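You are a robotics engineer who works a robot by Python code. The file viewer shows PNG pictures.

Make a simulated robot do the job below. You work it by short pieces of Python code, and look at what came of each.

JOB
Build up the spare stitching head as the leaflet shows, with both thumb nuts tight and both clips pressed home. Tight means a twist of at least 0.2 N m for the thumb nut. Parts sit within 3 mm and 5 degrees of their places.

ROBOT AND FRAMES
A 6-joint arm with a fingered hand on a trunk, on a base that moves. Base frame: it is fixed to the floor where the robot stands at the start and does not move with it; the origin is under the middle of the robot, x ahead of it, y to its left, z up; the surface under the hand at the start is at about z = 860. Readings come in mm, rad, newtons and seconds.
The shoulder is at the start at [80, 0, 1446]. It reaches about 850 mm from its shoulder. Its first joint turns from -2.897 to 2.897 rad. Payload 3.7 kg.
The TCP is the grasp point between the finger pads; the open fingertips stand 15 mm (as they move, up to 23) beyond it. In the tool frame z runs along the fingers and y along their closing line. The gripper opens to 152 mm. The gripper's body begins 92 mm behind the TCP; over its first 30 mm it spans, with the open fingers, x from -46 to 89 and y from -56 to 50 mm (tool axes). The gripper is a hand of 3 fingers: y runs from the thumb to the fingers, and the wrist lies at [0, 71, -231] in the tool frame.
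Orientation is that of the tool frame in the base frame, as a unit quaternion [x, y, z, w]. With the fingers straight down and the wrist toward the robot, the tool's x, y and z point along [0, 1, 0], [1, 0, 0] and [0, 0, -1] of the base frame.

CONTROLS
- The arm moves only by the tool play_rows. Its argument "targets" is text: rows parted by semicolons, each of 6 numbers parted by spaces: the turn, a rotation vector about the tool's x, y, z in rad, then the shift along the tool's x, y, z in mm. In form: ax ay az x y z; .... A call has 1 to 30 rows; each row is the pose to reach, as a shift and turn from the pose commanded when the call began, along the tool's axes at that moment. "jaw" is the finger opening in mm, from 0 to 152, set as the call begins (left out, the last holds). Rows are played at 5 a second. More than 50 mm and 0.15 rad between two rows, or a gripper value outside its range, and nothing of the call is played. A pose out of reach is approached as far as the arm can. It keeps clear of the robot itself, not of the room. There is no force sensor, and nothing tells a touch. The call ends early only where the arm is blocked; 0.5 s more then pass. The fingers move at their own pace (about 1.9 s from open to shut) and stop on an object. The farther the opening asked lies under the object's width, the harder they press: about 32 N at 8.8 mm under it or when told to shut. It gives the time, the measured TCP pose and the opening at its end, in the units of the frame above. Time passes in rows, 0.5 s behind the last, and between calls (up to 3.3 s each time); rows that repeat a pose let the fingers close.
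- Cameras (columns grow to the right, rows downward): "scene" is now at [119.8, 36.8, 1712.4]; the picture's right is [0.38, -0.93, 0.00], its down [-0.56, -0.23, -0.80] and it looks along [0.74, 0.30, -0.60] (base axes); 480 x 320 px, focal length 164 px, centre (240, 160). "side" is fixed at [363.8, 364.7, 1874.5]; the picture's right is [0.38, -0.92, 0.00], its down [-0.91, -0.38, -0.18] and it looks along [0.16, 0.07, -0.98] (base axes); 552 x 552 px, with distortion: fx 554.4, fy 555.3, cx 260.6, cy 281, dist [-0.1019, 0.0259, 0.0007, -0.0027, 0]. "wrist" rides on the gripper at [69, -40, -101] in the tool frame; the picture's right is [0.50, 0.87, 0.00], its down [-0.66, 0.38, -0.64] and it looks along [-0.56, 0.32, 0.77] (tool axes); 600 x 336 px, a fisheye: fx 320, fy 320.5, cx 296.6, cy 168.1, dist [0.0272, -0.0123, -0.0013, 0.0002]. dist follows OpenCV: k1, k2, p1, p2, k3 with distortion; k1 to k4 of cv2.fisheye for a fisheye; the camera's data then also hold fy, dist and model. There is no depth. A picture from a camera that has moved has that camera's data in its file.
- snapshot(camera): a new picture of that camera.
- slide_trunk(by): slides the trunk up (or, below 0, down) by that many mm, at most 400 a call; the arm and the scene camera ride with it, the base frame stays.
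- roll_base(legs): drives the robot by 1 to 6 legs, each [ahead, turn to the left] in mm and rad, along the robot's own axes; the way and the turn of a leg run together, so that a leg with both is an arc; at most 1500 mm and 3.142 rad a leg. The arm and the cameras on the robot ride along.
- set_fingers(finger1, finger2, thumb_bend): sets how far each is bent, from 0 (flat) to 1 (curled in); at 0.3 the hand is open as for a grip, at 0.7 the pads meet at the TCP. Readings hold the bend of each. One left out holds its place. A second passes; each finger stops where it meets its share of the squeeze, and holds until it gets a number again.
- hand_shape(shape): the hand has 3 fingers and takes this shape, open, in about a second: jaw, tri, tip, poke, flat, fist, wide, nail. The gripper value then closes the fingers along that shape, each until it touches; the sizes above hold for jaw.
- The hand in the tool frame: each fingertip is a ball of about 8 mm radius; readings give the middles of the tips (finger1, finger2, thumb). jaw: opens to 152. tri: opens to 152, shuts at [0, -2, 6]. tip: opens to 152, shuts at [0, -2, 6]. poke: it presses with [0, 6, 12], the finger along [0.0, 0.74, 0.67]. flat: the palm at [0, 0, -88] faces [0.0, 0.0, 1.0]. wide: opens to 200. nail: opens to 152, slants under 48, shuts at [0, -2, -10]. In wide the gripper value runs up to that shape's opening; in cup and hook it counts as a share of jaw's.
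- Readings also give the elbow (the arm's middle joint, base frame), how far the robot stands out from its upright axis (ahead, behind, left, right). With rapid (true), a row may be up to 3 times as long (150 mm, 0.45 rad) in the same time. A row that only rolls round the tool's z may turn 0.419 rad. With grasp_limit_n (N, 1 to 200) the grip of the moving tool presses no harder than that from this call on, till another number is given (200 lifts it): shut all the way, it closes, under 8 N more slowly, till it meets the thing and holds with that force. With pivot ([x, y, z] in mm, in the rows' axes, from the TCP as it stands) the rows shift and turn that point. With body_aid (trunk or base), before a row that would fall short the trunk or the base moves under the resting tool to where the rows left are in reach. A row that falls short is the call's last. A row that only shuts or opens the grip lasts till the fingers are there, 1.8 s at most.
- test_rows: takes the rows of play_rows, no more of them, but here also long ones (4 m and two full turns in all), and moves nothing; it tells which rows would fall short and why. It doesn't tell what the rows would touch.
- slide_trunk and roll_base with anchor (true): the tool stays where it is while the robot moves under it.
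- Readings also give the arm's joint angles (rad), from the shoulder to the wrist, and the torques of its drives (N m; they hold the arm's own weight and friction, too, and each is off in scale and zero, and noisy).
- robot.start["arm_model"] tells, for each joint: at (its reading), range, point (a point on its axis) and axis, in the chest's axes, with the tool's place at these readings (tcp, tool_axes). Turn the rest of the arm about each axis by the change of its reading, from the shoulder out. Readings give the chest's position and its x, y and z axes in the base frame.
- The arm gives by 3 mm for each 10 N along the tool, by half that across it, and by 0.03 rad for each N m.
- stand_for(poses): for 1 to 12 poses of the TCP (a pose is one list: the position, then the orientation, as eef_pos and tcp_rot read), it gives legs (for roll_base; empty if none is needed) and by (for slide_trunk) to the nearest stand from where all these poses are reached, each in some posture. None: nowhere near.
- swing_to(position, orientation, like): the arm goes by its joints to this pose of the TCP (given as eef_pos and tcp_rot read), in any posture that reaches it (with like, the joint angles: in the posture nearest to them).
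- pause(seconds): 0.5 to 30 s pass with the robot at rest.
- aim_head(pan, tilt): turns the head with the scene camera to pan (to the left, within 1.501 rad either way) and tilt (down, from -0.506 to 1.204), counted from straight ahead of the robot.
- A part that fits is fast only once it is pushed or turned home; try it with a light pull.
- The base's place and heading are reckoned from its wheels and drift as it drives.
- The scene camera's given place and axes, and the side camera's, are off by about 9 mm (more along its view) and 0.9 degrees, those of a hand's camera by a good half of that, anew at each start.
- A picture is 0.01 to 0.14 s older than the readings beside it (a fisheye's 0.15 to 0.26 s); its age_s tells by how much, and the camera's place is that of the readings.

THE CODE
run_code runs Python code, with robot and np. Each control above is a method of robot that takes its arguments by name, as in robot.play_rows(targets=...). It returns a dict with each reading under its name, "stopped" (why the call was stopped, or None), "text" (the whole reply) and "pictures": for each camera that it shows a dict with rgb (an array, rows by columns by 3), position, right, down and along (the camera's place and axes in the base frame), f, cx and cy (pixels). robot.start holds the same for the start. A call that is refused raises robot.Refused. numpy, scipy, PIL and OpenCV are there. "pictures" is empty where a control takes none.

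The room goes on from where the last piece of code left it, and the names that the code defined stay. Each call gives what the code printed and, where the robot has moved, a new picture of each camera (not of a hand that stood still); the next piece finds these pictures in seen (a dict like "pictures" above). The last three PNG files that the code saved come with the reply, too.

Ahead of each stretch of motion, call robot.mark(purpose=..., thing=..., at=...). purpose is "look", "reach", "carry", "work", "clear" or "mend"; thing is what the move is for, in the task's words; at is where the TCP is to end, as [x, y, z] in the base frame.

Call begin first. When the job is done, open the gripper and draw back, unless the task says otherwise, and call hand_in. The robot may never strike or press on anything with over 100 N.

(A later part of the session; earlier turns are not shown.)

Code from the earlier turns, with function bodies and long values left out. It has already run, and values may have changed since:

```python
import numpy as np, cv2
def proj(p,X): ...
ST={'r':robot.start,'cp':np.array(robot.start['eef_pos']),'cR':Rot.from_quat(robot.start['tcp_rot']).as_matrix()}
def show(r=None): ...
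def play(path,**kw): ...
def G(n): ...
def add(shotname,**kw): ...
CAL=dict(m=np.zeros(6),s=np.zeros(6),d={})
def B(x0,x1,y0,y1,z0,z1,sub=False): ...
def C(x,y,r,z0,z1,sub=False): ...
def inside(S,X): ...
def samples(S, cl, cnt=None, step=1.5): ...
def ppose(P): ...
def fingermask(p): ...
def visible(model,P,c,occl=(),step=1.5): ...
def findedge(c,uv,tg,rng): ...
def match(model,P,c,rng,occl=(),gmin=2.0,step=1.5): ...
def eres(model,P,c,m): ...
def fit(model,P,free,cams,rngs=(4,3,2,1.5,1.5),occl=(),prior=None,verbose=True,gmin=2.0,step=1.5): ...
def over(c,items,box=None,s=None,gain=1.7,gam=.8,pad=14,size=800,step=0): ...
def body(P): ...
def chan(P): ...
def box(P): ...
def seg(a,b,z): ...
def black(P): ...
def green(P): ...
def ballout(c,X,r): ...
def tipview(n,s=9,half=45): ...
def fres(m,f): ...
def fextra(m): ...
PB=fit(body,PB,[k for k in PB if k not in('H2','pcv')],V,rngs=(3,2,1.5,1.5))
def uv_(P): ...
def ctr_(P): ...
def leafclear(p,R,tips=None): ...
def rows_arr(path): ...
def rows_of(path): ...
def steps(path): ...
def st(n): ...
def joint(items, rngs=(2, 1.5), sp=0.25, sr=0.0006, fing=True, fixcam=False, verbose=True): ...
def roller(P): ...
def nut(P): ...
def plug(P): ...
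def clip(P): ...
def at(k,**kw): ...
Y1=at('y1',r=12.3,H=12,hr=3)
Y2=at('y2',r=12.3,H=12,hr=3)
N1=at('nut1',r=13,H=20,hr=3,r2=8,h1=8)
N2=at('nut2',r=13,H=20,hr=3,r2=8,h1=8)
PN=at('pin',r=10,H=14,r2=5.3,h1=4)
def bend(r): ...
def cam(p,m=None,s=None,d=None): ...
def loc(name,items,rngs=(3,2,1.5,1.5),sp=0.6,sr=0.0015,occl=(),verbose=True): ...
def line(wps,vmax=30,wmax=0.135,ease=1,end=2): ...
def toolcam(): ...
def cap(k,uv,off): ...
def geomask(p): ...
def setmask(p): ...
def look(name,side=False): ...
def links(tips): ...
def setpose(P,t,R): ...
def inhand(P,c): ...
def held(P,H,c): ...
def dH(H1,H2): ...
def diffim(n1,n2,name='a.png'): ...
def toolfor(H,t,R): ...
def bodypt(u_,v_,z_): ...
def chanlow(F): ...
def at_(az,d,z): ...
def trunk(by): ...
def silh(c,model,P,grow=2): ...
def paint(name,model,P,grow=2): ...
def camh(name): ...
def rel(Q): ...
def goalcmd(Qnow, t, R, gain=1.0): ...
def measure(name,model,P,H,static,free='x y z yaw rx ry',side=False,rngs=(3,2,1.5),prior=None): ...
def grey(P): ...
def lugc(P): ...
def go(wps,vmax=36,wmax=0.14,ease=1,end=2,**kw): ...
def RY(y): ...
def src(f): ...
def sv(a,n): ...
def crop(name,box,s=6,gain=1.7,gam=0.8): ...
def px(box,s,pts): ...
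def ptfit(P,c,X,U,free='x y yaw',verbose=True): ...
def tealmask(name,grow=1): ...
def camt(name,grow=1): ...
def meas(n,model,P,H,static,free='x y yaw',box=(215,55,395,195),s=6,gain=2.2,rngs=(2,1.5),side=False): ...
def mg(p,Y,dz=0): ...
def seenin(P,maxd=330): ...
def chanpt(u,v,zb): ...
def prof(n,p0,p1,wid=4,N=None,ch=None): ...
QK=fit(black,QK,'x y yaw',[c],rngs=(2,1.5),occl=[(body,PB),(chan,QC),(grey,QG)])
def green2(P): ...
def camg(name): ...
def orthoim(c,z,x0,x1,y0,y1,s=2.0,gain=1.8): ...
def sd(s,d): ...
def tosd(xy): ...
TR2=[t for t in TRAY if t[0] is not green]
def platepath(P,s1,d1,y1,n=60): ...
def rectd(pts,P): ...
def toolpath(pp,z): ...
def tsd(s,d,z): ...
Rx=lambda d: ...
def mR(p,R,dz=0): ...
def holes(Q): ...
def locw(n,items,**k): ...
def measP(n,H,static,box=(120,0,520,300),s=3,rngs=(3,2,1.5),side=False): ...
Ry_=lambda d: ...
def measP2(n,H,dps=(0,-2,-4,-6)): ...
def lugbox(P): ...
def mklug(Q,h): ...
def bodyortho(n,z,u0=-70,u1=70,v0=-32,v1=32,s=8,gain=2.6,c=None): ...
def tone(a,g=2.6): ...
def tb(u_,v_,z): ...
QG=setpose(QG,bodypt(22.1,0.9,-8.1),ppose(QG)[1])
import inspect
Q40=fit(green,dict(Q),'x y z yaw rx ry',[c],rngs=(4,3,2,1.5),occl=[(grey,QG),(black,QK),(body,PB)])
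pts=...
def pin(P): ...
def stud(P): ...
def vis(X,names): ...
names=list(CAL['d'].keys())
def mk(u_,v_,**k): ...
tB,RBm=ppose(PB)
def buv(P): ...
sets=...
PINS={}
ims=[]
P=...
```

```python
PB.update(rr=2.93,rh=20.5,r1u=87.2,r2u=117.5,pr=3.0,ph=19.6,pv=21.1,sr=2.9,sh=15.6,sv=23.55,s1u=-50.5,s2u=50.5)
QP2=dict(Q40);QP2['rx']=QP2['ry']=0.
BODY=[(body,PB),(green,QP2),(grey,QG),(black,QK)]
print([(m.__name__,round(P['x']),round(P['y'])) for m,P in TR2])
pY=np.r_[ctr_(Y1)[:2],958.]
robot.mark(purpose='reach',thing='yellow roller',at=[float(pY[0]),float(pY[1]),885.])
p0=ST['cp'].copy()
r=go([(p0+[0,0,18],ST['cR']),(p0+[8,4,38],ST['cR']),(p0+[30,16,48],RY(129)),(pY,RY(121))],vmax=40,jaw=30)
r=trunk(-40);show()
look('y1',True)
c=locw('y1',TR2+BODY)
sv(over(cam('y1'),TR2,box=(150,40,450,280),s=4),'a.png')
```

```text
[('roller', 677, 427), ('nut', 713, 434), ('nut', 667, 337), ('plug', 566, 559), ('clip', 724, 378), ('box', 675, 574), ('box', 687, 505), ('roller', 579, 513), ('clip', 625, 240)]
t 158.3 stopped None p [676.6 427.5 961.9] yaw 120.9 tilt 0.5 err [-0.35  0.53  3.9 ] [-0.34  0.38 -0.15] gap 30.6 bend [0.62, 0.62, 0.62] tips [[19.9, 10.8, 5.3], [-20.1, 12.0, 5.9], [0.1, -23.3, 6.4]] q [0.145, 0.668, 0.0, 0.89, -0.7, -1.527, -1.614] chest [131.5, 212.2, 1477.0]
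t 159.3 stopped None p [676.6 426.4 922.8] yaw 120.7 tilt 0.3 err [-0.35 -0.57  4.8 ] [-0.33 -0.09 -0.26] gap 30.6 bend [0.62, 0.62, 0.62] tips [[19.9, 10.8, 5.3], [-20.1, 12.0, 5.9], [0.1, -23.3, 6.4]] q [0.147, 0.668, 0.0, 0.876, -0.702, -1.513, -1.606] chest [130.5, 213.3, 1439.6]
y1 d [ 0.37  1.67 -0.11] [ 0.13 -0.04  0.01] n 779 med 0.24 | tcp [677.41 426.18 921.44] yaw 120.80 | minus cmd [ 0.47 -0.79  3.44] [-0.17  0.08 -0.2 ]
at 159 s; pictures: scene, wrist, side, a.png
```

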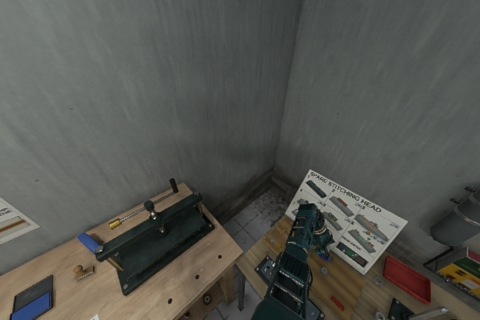

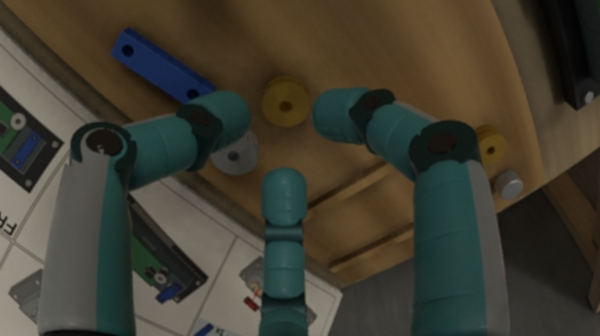

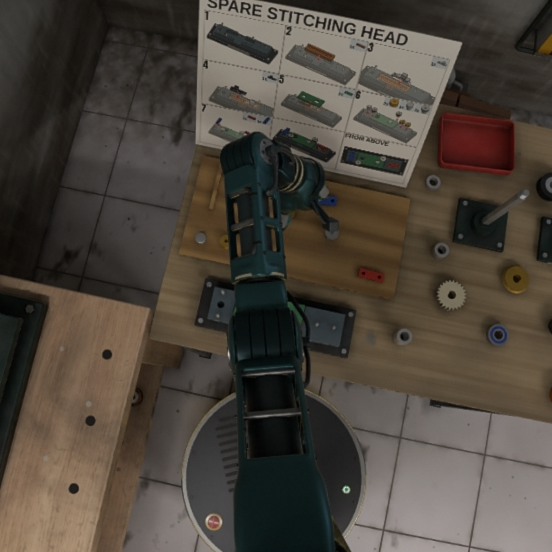

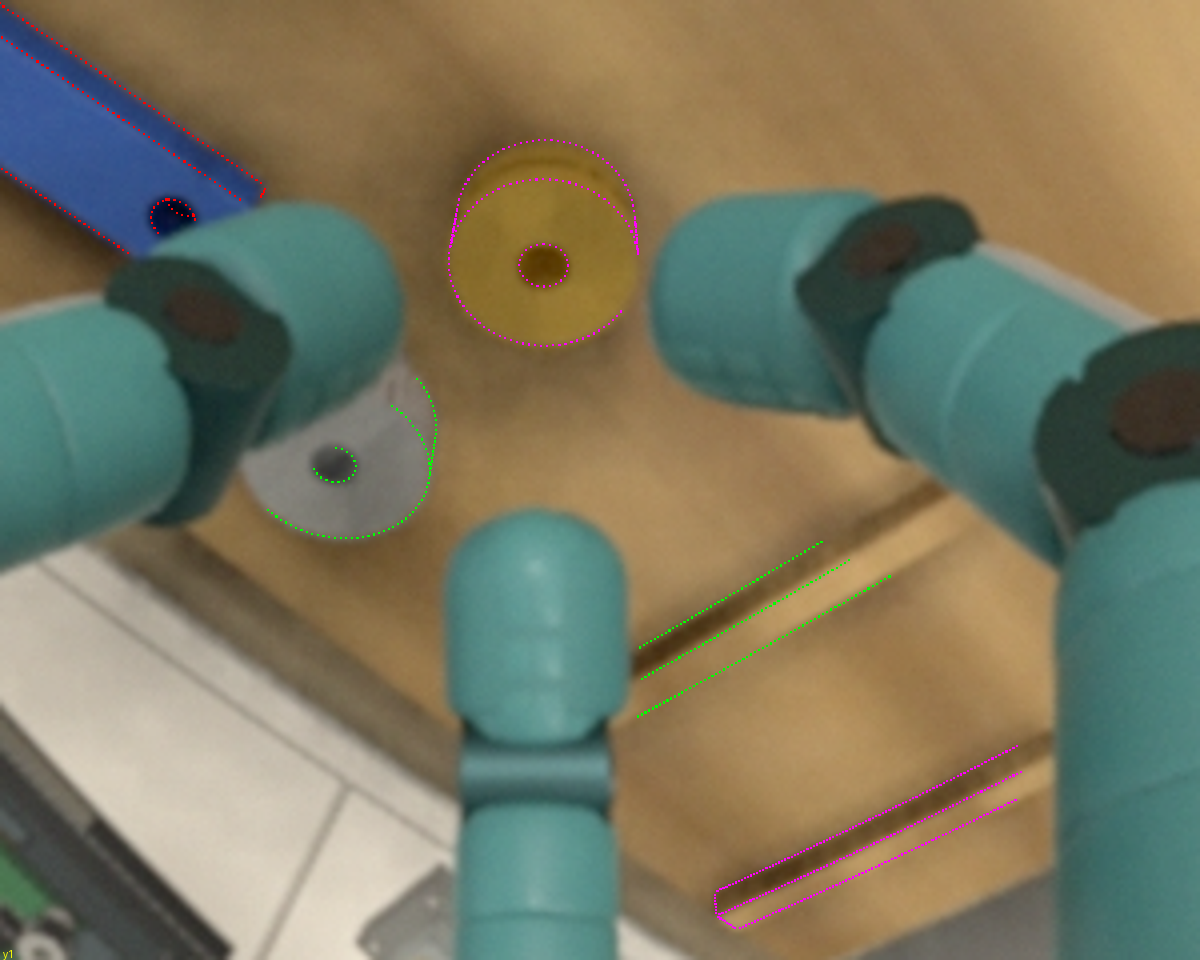

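```python
e=c['tp']-ST['cp']
p=np.r_[ctr_(Y1)[:2]-e[:2],882.2]
r=go([(p,ST['cR'])],vmax=16,end=2)
look('y2')
c=locw('y2',TR2+BODY)
print('roller minus tcp',ctr_(Y1)-c['tp'])
sv(over(cam('y2'),TR2,box=(150,40,450,280),s=4),'a.png')
```

```text
t 160.5 stopped None p [675.1 426.3 884.9] yaw 121.0 tilt 0.3 err [-1.38 -1.45  2.7 ] [-0.25  0.05 -0.04] gap 30.6 bend [0.62, 0.62, 0.62] tips [[19.9, 10.8, 5.3], [-20.1, 12.0, 5.9], [0.1, -23.3, 6.4]] q [0.147, 0.717, 0.0, 0.639, -0.717, -1.37, -1.48] chest [130.6, 213.3, 1439.6]
y2 d [-0.93 -1.07  1.33] [-0.08  0.2   0.02] n 734 med 0.25 | tcp [675.55 425.49 886.88] yaw 120.81 | minus cmd [-0.93 -2.27  4.68] [-0.29  0.19 -0.19]
roller minus tcp [  1.4    1.48 -18.25]
at 160 s; pictures: scene, wrist, side, a.png
```

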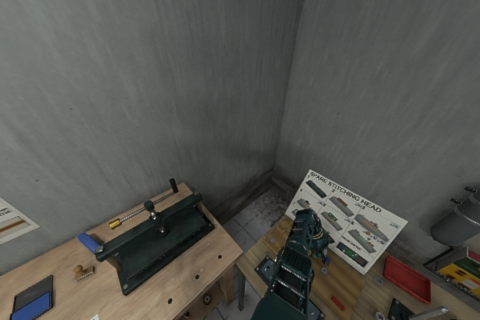

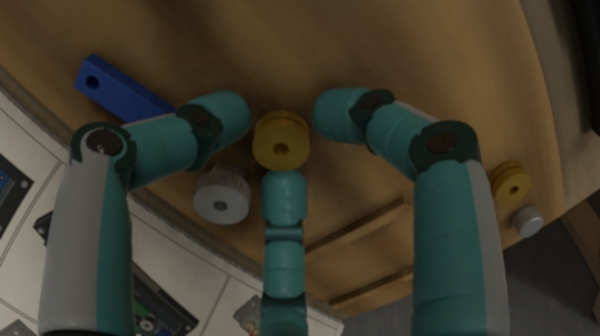

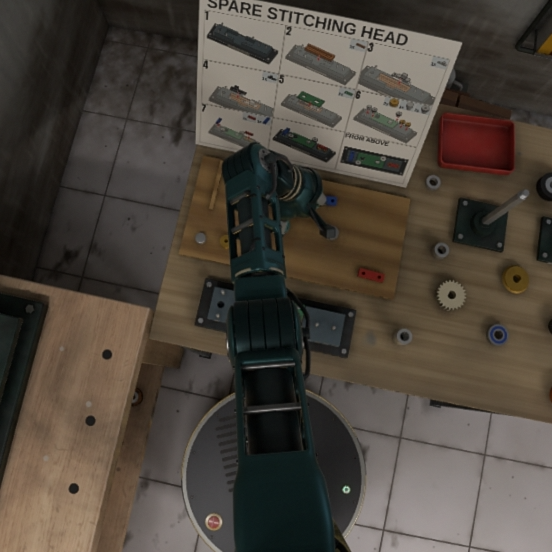

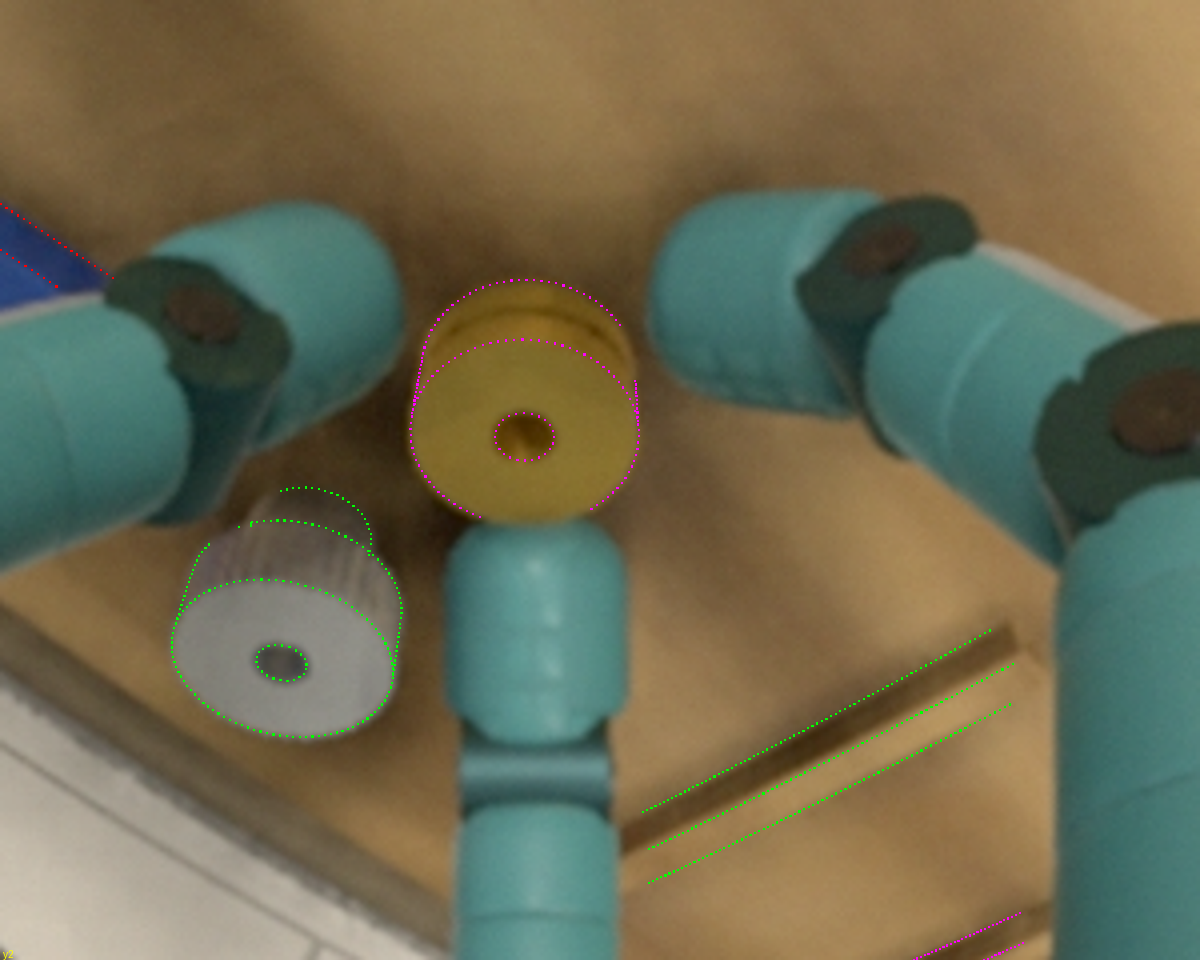

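```python
p=ST['cp']+[1.2,1.3,-2.2]
r=play([(p,ST['cR'])]*2);show()
r=play([(p,ST['cR'])],jaw=6,grasp_limit_n=15);show()
look('y3')
TR2=[it for it in TR2 if it[1] is not Y1]
paint('y3',roller,Y1,4)
c=locw('y3',TR2+BODY)
ct=camt('y3')
Qy=fit(roller,dict(Y1,rx=0.,ry=0.),'x y z',[ct],rngs=(4,3,2,1.5))
print('roller minus tcp',ctr_(Qy)-c['tp'])
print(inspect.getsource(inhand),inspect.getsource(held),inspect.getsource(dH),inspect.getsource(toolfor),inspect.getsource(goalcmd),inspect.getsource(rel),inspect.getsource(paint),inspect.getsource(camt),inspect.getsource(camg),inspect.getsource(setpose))
sv(over(ct,[(roller,Qy)],box=(220,80,350,210),s=8),'a.png');sv(crop('y3',(220,80,350,210),8,2.4),'b.png')
```

```text
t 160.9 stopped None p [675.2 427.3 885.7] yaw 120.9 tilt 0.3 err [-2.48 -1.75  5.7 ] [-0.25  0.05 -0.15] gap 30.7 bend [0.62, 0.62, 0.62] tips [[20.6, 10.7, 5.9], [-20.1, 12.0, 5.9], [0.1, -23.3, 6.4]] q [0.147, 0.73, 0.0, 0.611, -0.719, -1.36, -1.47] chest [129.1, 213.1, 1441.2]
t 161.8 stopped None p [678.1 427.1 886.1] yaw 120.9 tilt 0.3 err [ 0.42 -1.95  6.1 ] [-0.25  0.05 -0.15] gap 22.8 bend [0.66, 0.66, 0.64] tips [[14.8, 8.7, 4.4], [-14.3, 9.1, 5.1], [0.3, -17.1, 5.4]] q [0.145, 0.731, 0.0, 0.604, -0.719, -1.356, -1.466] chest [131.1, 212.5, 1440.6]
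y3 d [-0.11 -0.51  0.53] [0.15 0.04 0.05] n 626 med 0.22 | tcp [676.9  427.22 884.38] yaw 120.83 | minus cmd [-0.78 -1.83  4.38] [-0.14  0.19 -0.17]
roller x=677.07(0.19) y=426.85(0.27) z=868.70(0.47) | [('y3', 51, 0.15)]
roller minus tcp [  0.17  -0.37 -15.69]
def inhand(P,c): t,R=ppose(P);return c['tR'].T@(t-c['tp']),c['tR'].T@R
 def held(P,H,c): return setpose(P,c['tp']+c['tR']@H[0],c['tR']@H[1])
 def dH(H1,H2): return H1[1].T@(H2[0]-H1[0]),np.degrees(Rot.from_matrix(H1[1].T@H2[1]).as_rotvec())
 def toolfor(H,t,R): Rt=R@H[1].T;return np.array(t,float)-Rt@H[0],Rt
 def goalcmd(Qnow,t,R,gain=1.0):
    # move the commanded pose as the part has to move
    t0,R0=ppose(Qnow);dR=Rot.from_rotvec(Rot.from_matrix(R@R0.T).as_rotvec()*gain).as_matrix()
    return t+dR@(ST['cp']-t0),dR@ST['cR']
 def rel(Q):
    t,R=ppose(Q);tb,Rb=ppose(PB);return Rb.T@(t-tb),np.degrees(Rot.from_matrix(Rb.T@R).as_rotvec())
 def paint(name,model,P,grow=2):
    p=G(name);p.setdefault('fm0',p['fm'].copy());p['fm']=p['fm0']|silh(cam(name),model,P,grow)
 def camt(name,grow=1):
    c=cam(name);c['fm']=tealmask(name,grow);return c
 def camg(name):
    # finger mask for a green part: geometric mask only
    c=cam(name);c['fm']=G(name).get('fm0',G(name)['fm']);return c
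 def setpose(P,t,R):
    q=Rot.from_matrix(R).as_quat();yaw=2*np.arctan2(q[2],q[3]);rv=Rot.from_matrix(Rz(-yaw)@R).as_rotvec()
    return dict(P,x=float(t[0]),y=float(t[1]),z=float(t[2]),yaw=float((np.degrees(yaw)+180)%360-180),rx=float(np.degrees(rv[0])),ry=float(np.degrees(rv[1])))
at 162 s; pictures: scene, wrist, side, a.png, b.png
```

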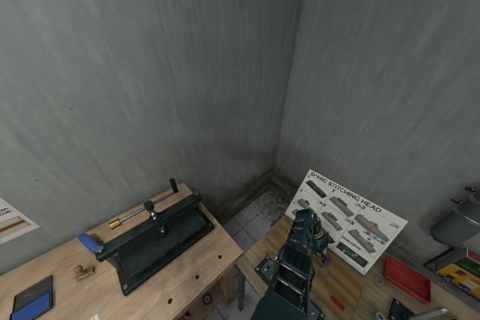

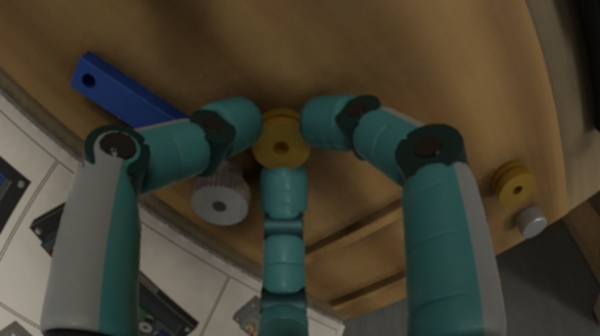

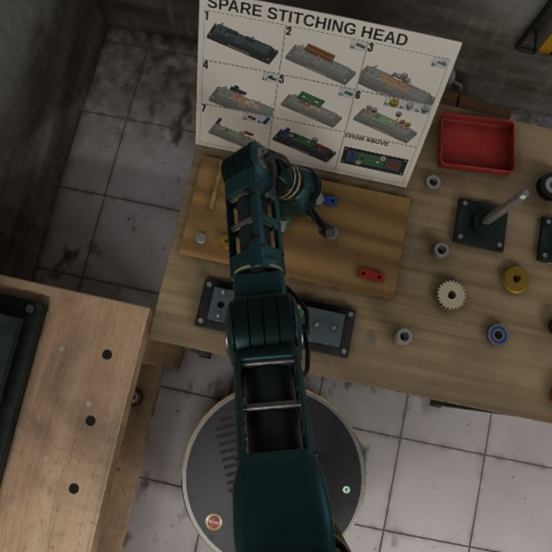

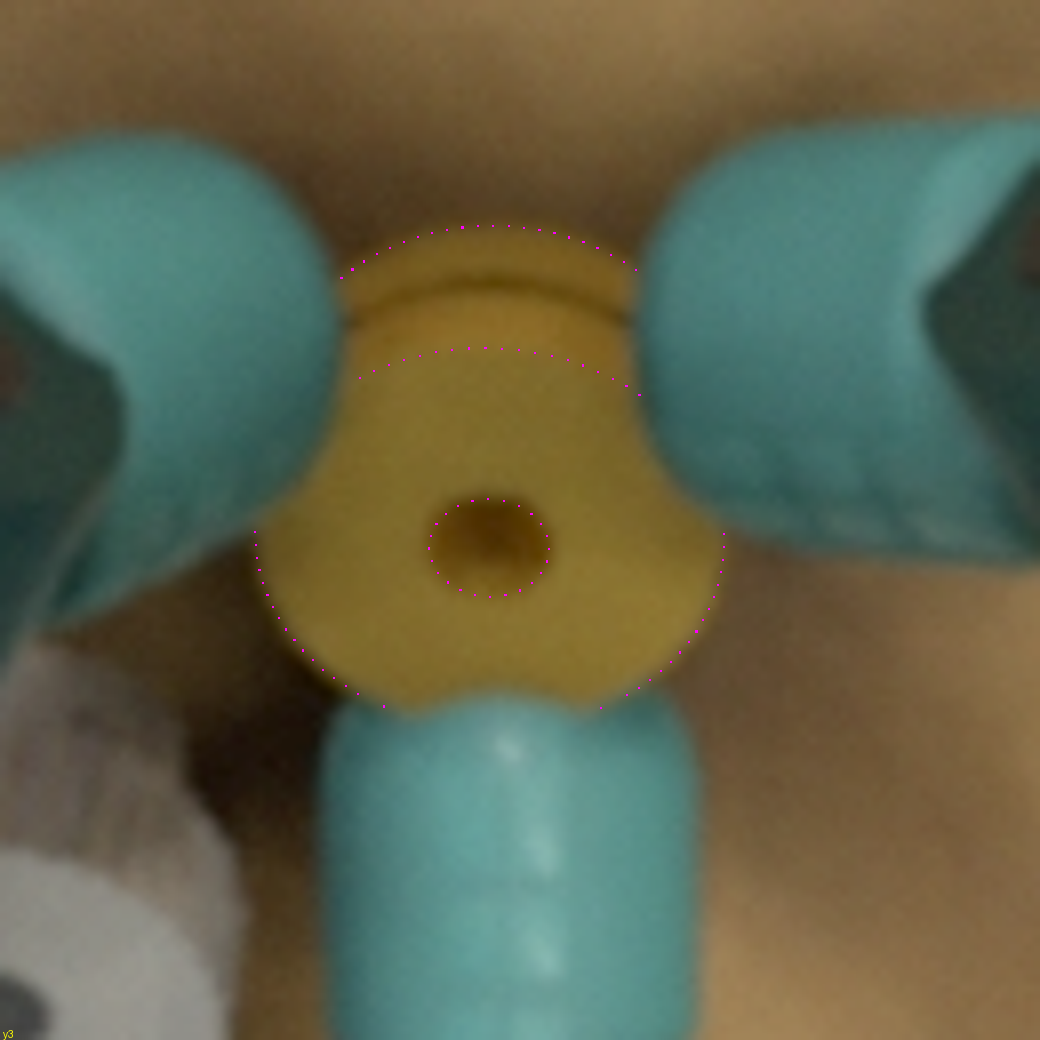

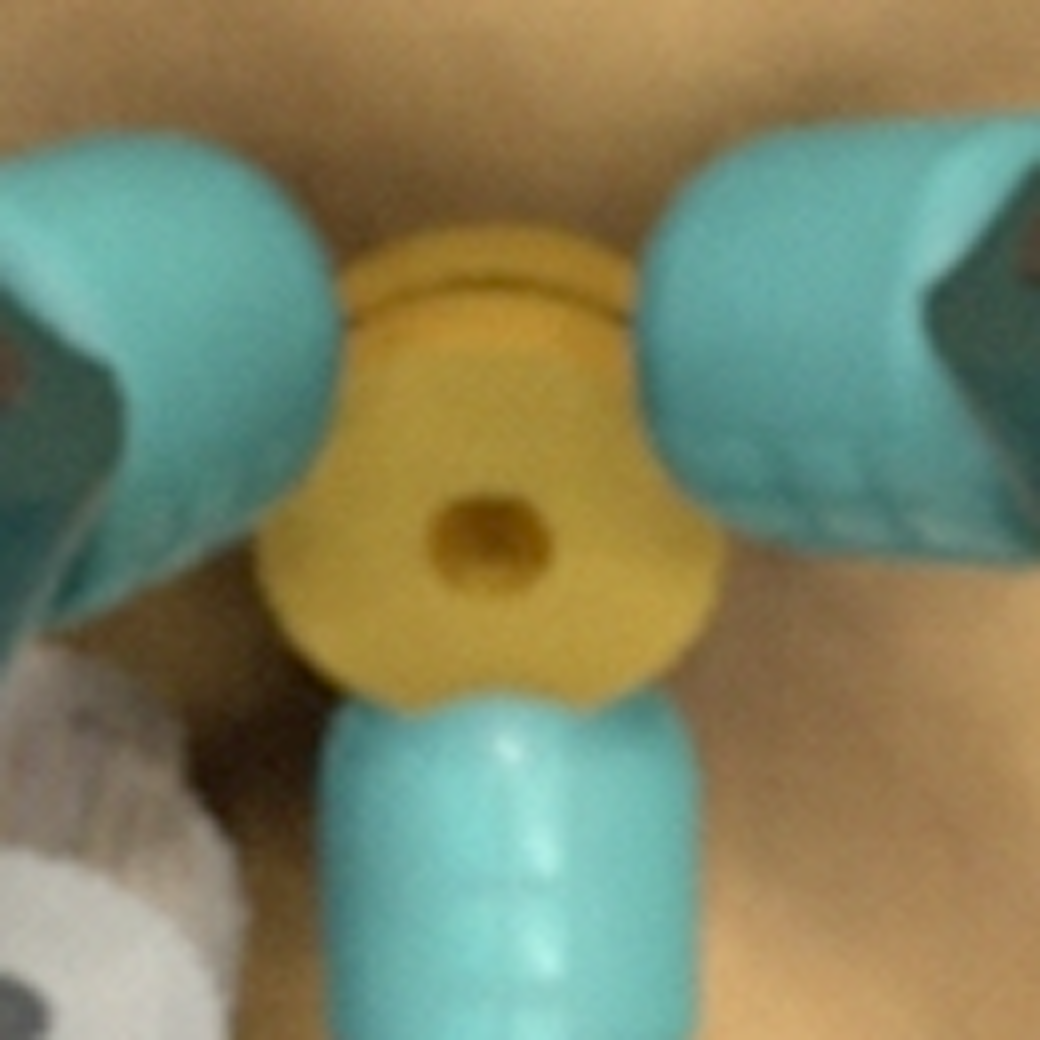

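```python
Qy=dict(Y1,rx=0.,ry=0.);Hy=inhand(Qy,ct)
def measr(n,model,P,H,static,free='x y z',rngs=(2,1.5,1.2),box=(220,80,350,210),s=8,side=False,occl=()):
    look(n,side);Q=held(P,H,cam(n));paint(n,model,Q,4);c=locw(n,static)
    ct=camt(n);Q=held(P,H,ct);print('as held',np.round(rel(Q)[0],2))
    Qf=fit(model,Q,free,[ct],rngs=rngs,occl=list(occl));print('fit',np.round(rel(Qf)[0],2),'slip',dH(H,inhand(Qf,ct)))
    sv(over(ct,[(model,Qf)]+list(static),box=box,s=s),'a.png');sv(crop(n,box,s,2.4),'b.png');return Q,Qf,ct
pg=bodypt(117.5,0.1,0)
robot.mark(purpose='carry',thing='yellow roller',at=[float(pg[0]),float(pg[1]),914.])
p0=ST['cp'].copy()
r=play([(p0+[0,0,z],ST['cR']) for z in (3,8,14,19,22)]);show()
Q,Qf,ct=measr('y4',roller,Qy,Hy,TR2+BODY)
```

```text
t 163.2 stopped None p [676.2 428.4 906.4] yaw 120.7 tilt 0.4 err [-1.48 -0.65  4.4 ] [-0.39  0.13 -0.26] gap 23.2 bend [0.66, 0.66, 0.64] tips [[14.8, 8.7, 4.4], [-14.3, 9.1, 5.1], [0.3, -17.1, 5.4]] q [0.145, 0.693, 0.0, 0.768, -0.705, -1.45, -1.548] chest [131.0, 212.4, 1440.6]
y4 d [ 0.04  0.49 -2.4 ] [ 0.01  0.07 -0.01] n 682 med 0.19 | tcp [677.64 427.68 904.78] yaw 120.78 | minus cmd [-0.04 -1.37  2.78] [-0.24  0.1  -0.22]
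as held [ -2.78 201.35  -7.36]
roller x=677.91(0.24) y=427.47(0.32) z=889.37(0.61) | [('y4', 50, 0.19)]
fit [ -2.81 201.56  -7.  ] slip (array([0.2 , 0.07, 0.35]), array([ 0., -0., -0.]))
at 163 s; pictures: scene, wrist, side, a.png, b.png
```

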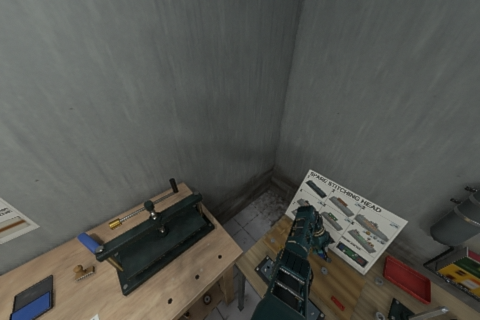

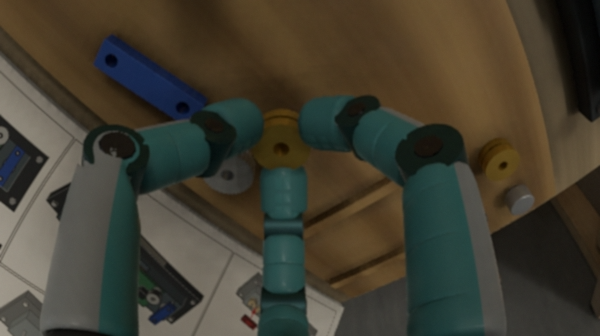

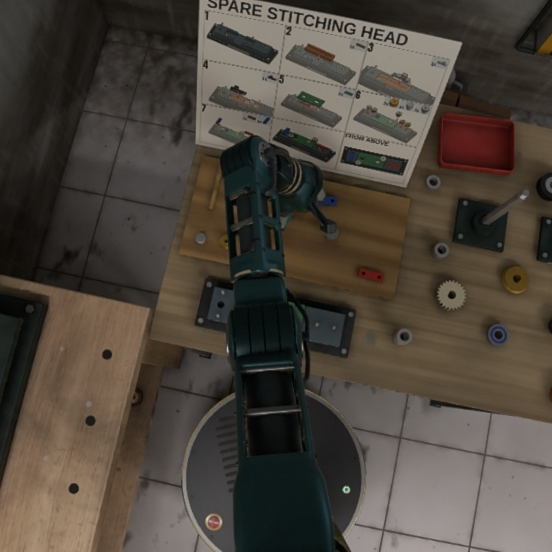

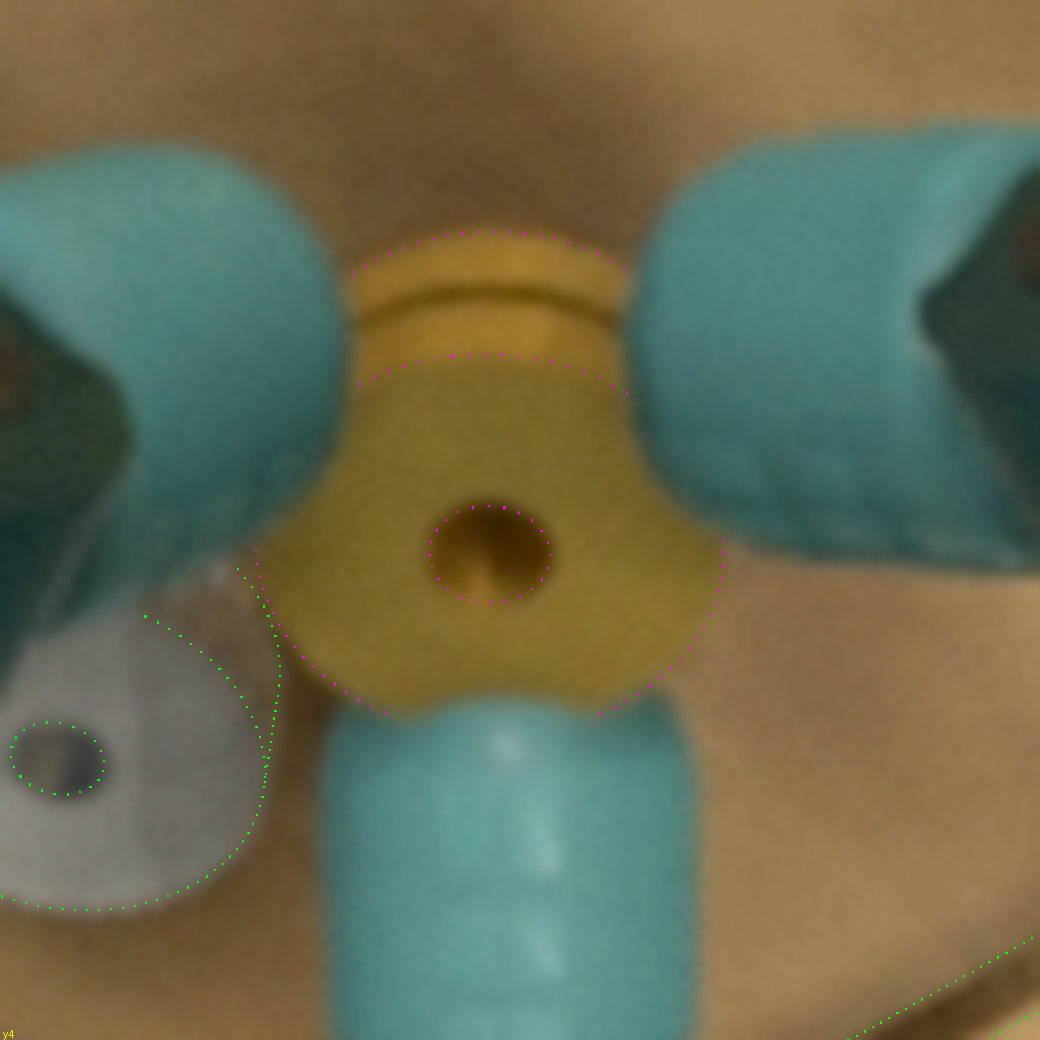

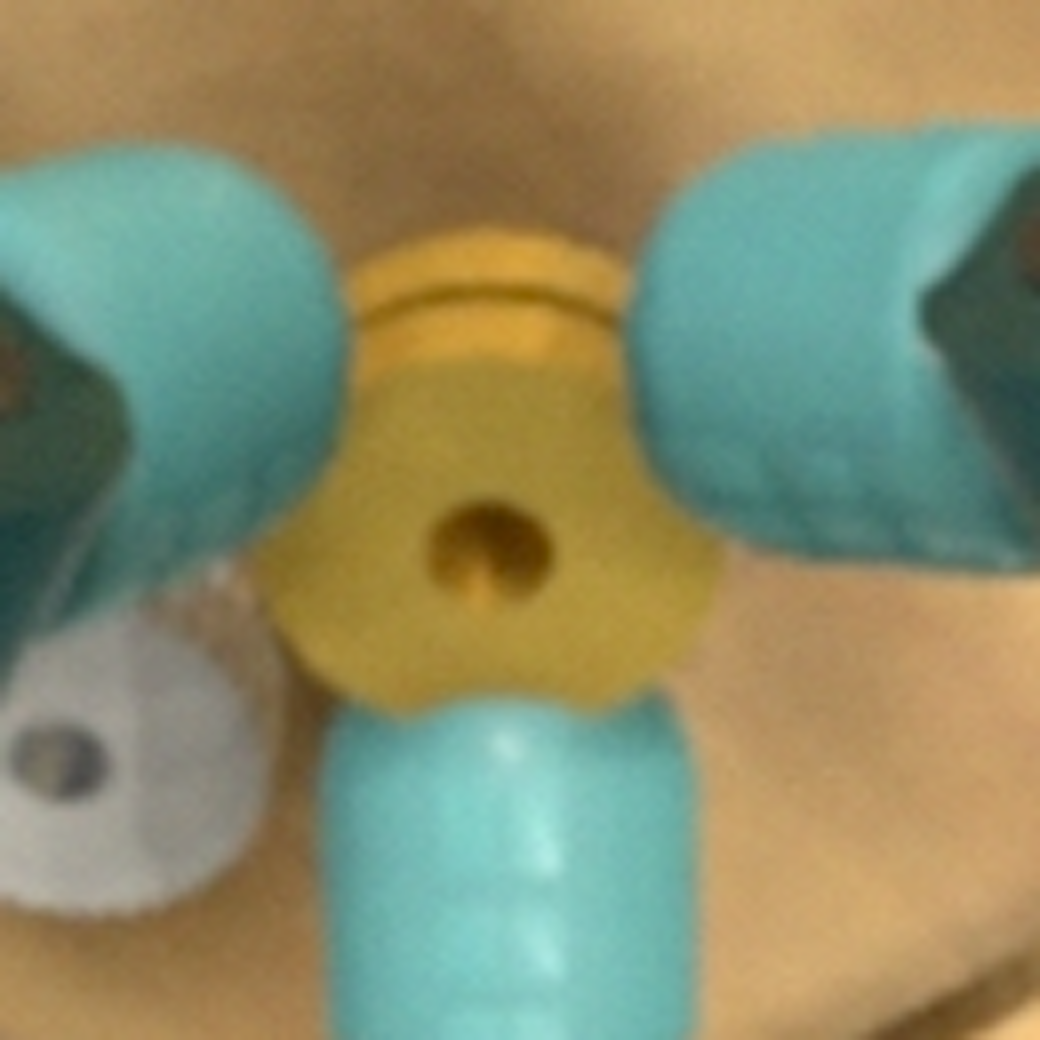

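```python
Hy=inhand(Qf,ct);print(Hy[0])
Rg=RY(115);pt=bodypt(117.5,0.1,31)-Rg@Hy[0]-np.array([-1.0,0.8,3.0])
p0=ST['cp'].copy();mid=p0+(pt-p0)*0.45;mid[2]=946
r=go([(p0+(pt-p0)*0.08+[0,0,14],RY(120.5)),(mid,RY(118)),(np.r_[(p0+(pt-p0)*0.85)[:2],947],Rg),(pt,Rg)],vmax=34,ease=1,end=3)
Q,Qf,ct=measr('y5',roller,Qy,Hy,BODY+TR2,box=(200,20,380,200),s=6)
```

```text
[-0.18 -0.28 15.41]
t 165.7 stopped None p [501.5 271.6 944.5] yaw 114.8 tilt 0.4 err [-1.02 -0.18  4.72] [ 0.04  0.36 -0.18] gap 23.1 bend [0.66, 0.66, 0.64] tips [[14.8, 8.7, 4.4], [-14.3, 9.1, 5.1], [0.3, -17.1, 5.4]] q [0.353, -0.002, 0.0, 1.998, -0.707, -1.796, -1.972] chest [130.8, 212.3, 1440.6]
y5 d [-0.33  0.14  0.66] [-0.06  0.14  0.02] n 1320 med 0.19 | tcp [501.97 271.7  944.97] yaw 114.79 | minus cmd [-0.55 -0.08  5.18] [ 0.    0.34 -0.21]
as held [118.43   0.29  33.18]
roller x=502.37(0.23) y=271.82(0.27) z=929.03(0.51) | [('y5', 51, 0.18)]
fit [118.18   0.55  32.66] slip (array([ 0.18,  0.31, -0.52]), array([ 0., -0., -0.]))
at 166 s; pictures: scene, wrist, side, a.png, b.png
```

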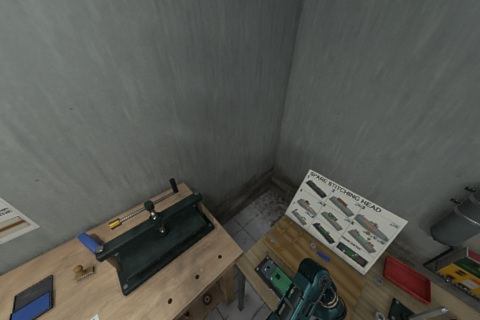

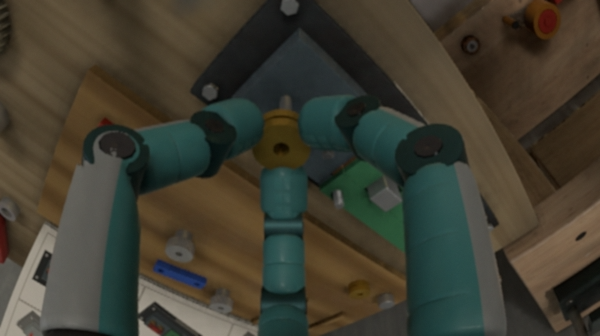

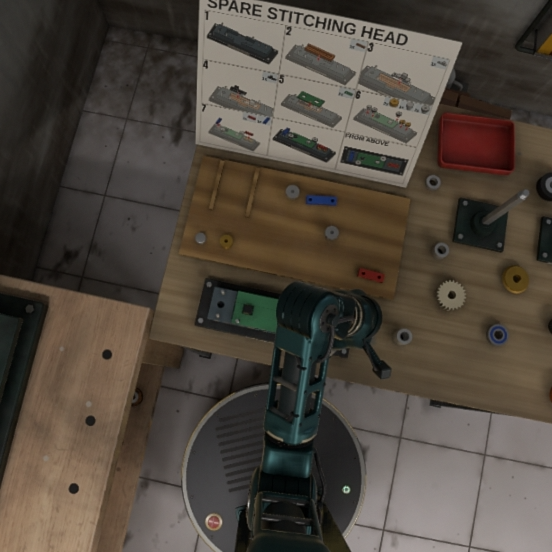

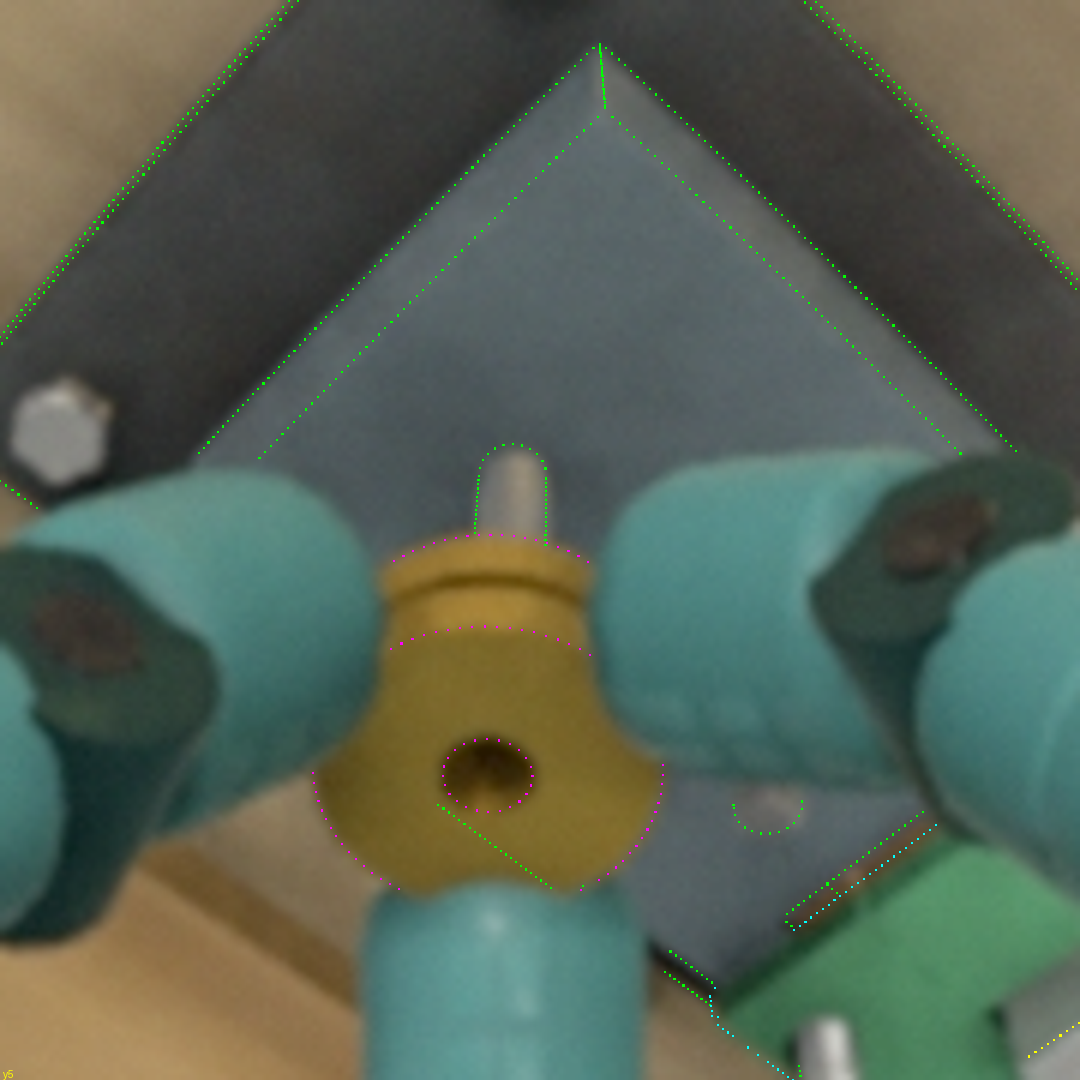

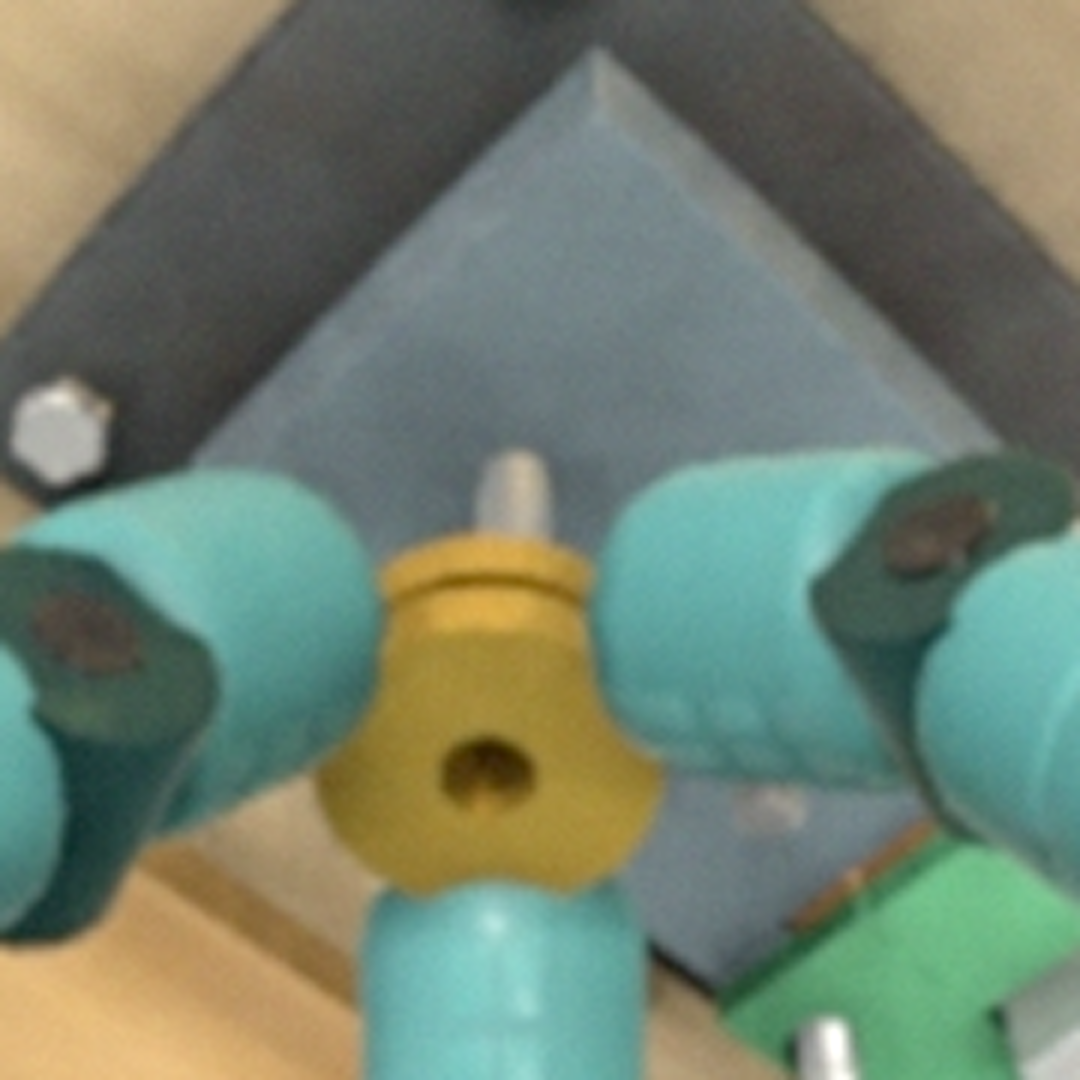

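```python
cur=(rel(Q)[0]+rel(Qf)[0])/2;Hy=((Hy[0]+inhand(Qf,ct)[0])/2,Hy[1])
d=np.array([117.5,0.1,23.8])-cur
p=ST['cp']+RBm@d;p0=ST['cp'].copy()
r=play([(p0+(p-p0)*s,ST['cR']) for s in (0.45,0.85,1.0)]);show()
Q,Qf,ct=measr('y6',roller,Qy,Hy,BODY+TR2,box=(200,20,380,200),s=6)
```

```text
t 166.8 stopped None p [502.7 272.9 936. ] yaw 114.8 tilt 0.3 err [0.64 0.39 5.34] [-0.07  0.34 -0.18] gap 23.2 bend [0.66, 0.66, 0.64] tips [[14.8, 8.7, 4.4], [-14.3, 9.1, 5.1], [0.3, -17.1, 5.4]] q [0.349, -0.007, 0.0, 1.97, -0.705, -1.773, -1.948] chest [130.9, 212.4, 1440.6]
y6 d [ 0.56 -1.44  0.33] [-0.06  0.12 -0.03] n 1300 med 0.20 | tcp [501.41 271.92 935.6 ] yaw 114.81 | minus cmd [-0.64 -0.6   4.93] [-0.09  0.37 -0.19]
as held [118.02  -0.1   23.55]
roller x=501.57(0.20) y=271.78(0.24) z=920.13(0.45) | [('y6', 50, 0.13)]
fit [118.07  -0.24  23.75] slip (array([-0.12, -0.09,  0.2 ]), array([-0.,  0.,  0.]))
at 167 s; pictures: scene, wrist, side, a.png, b.png
```

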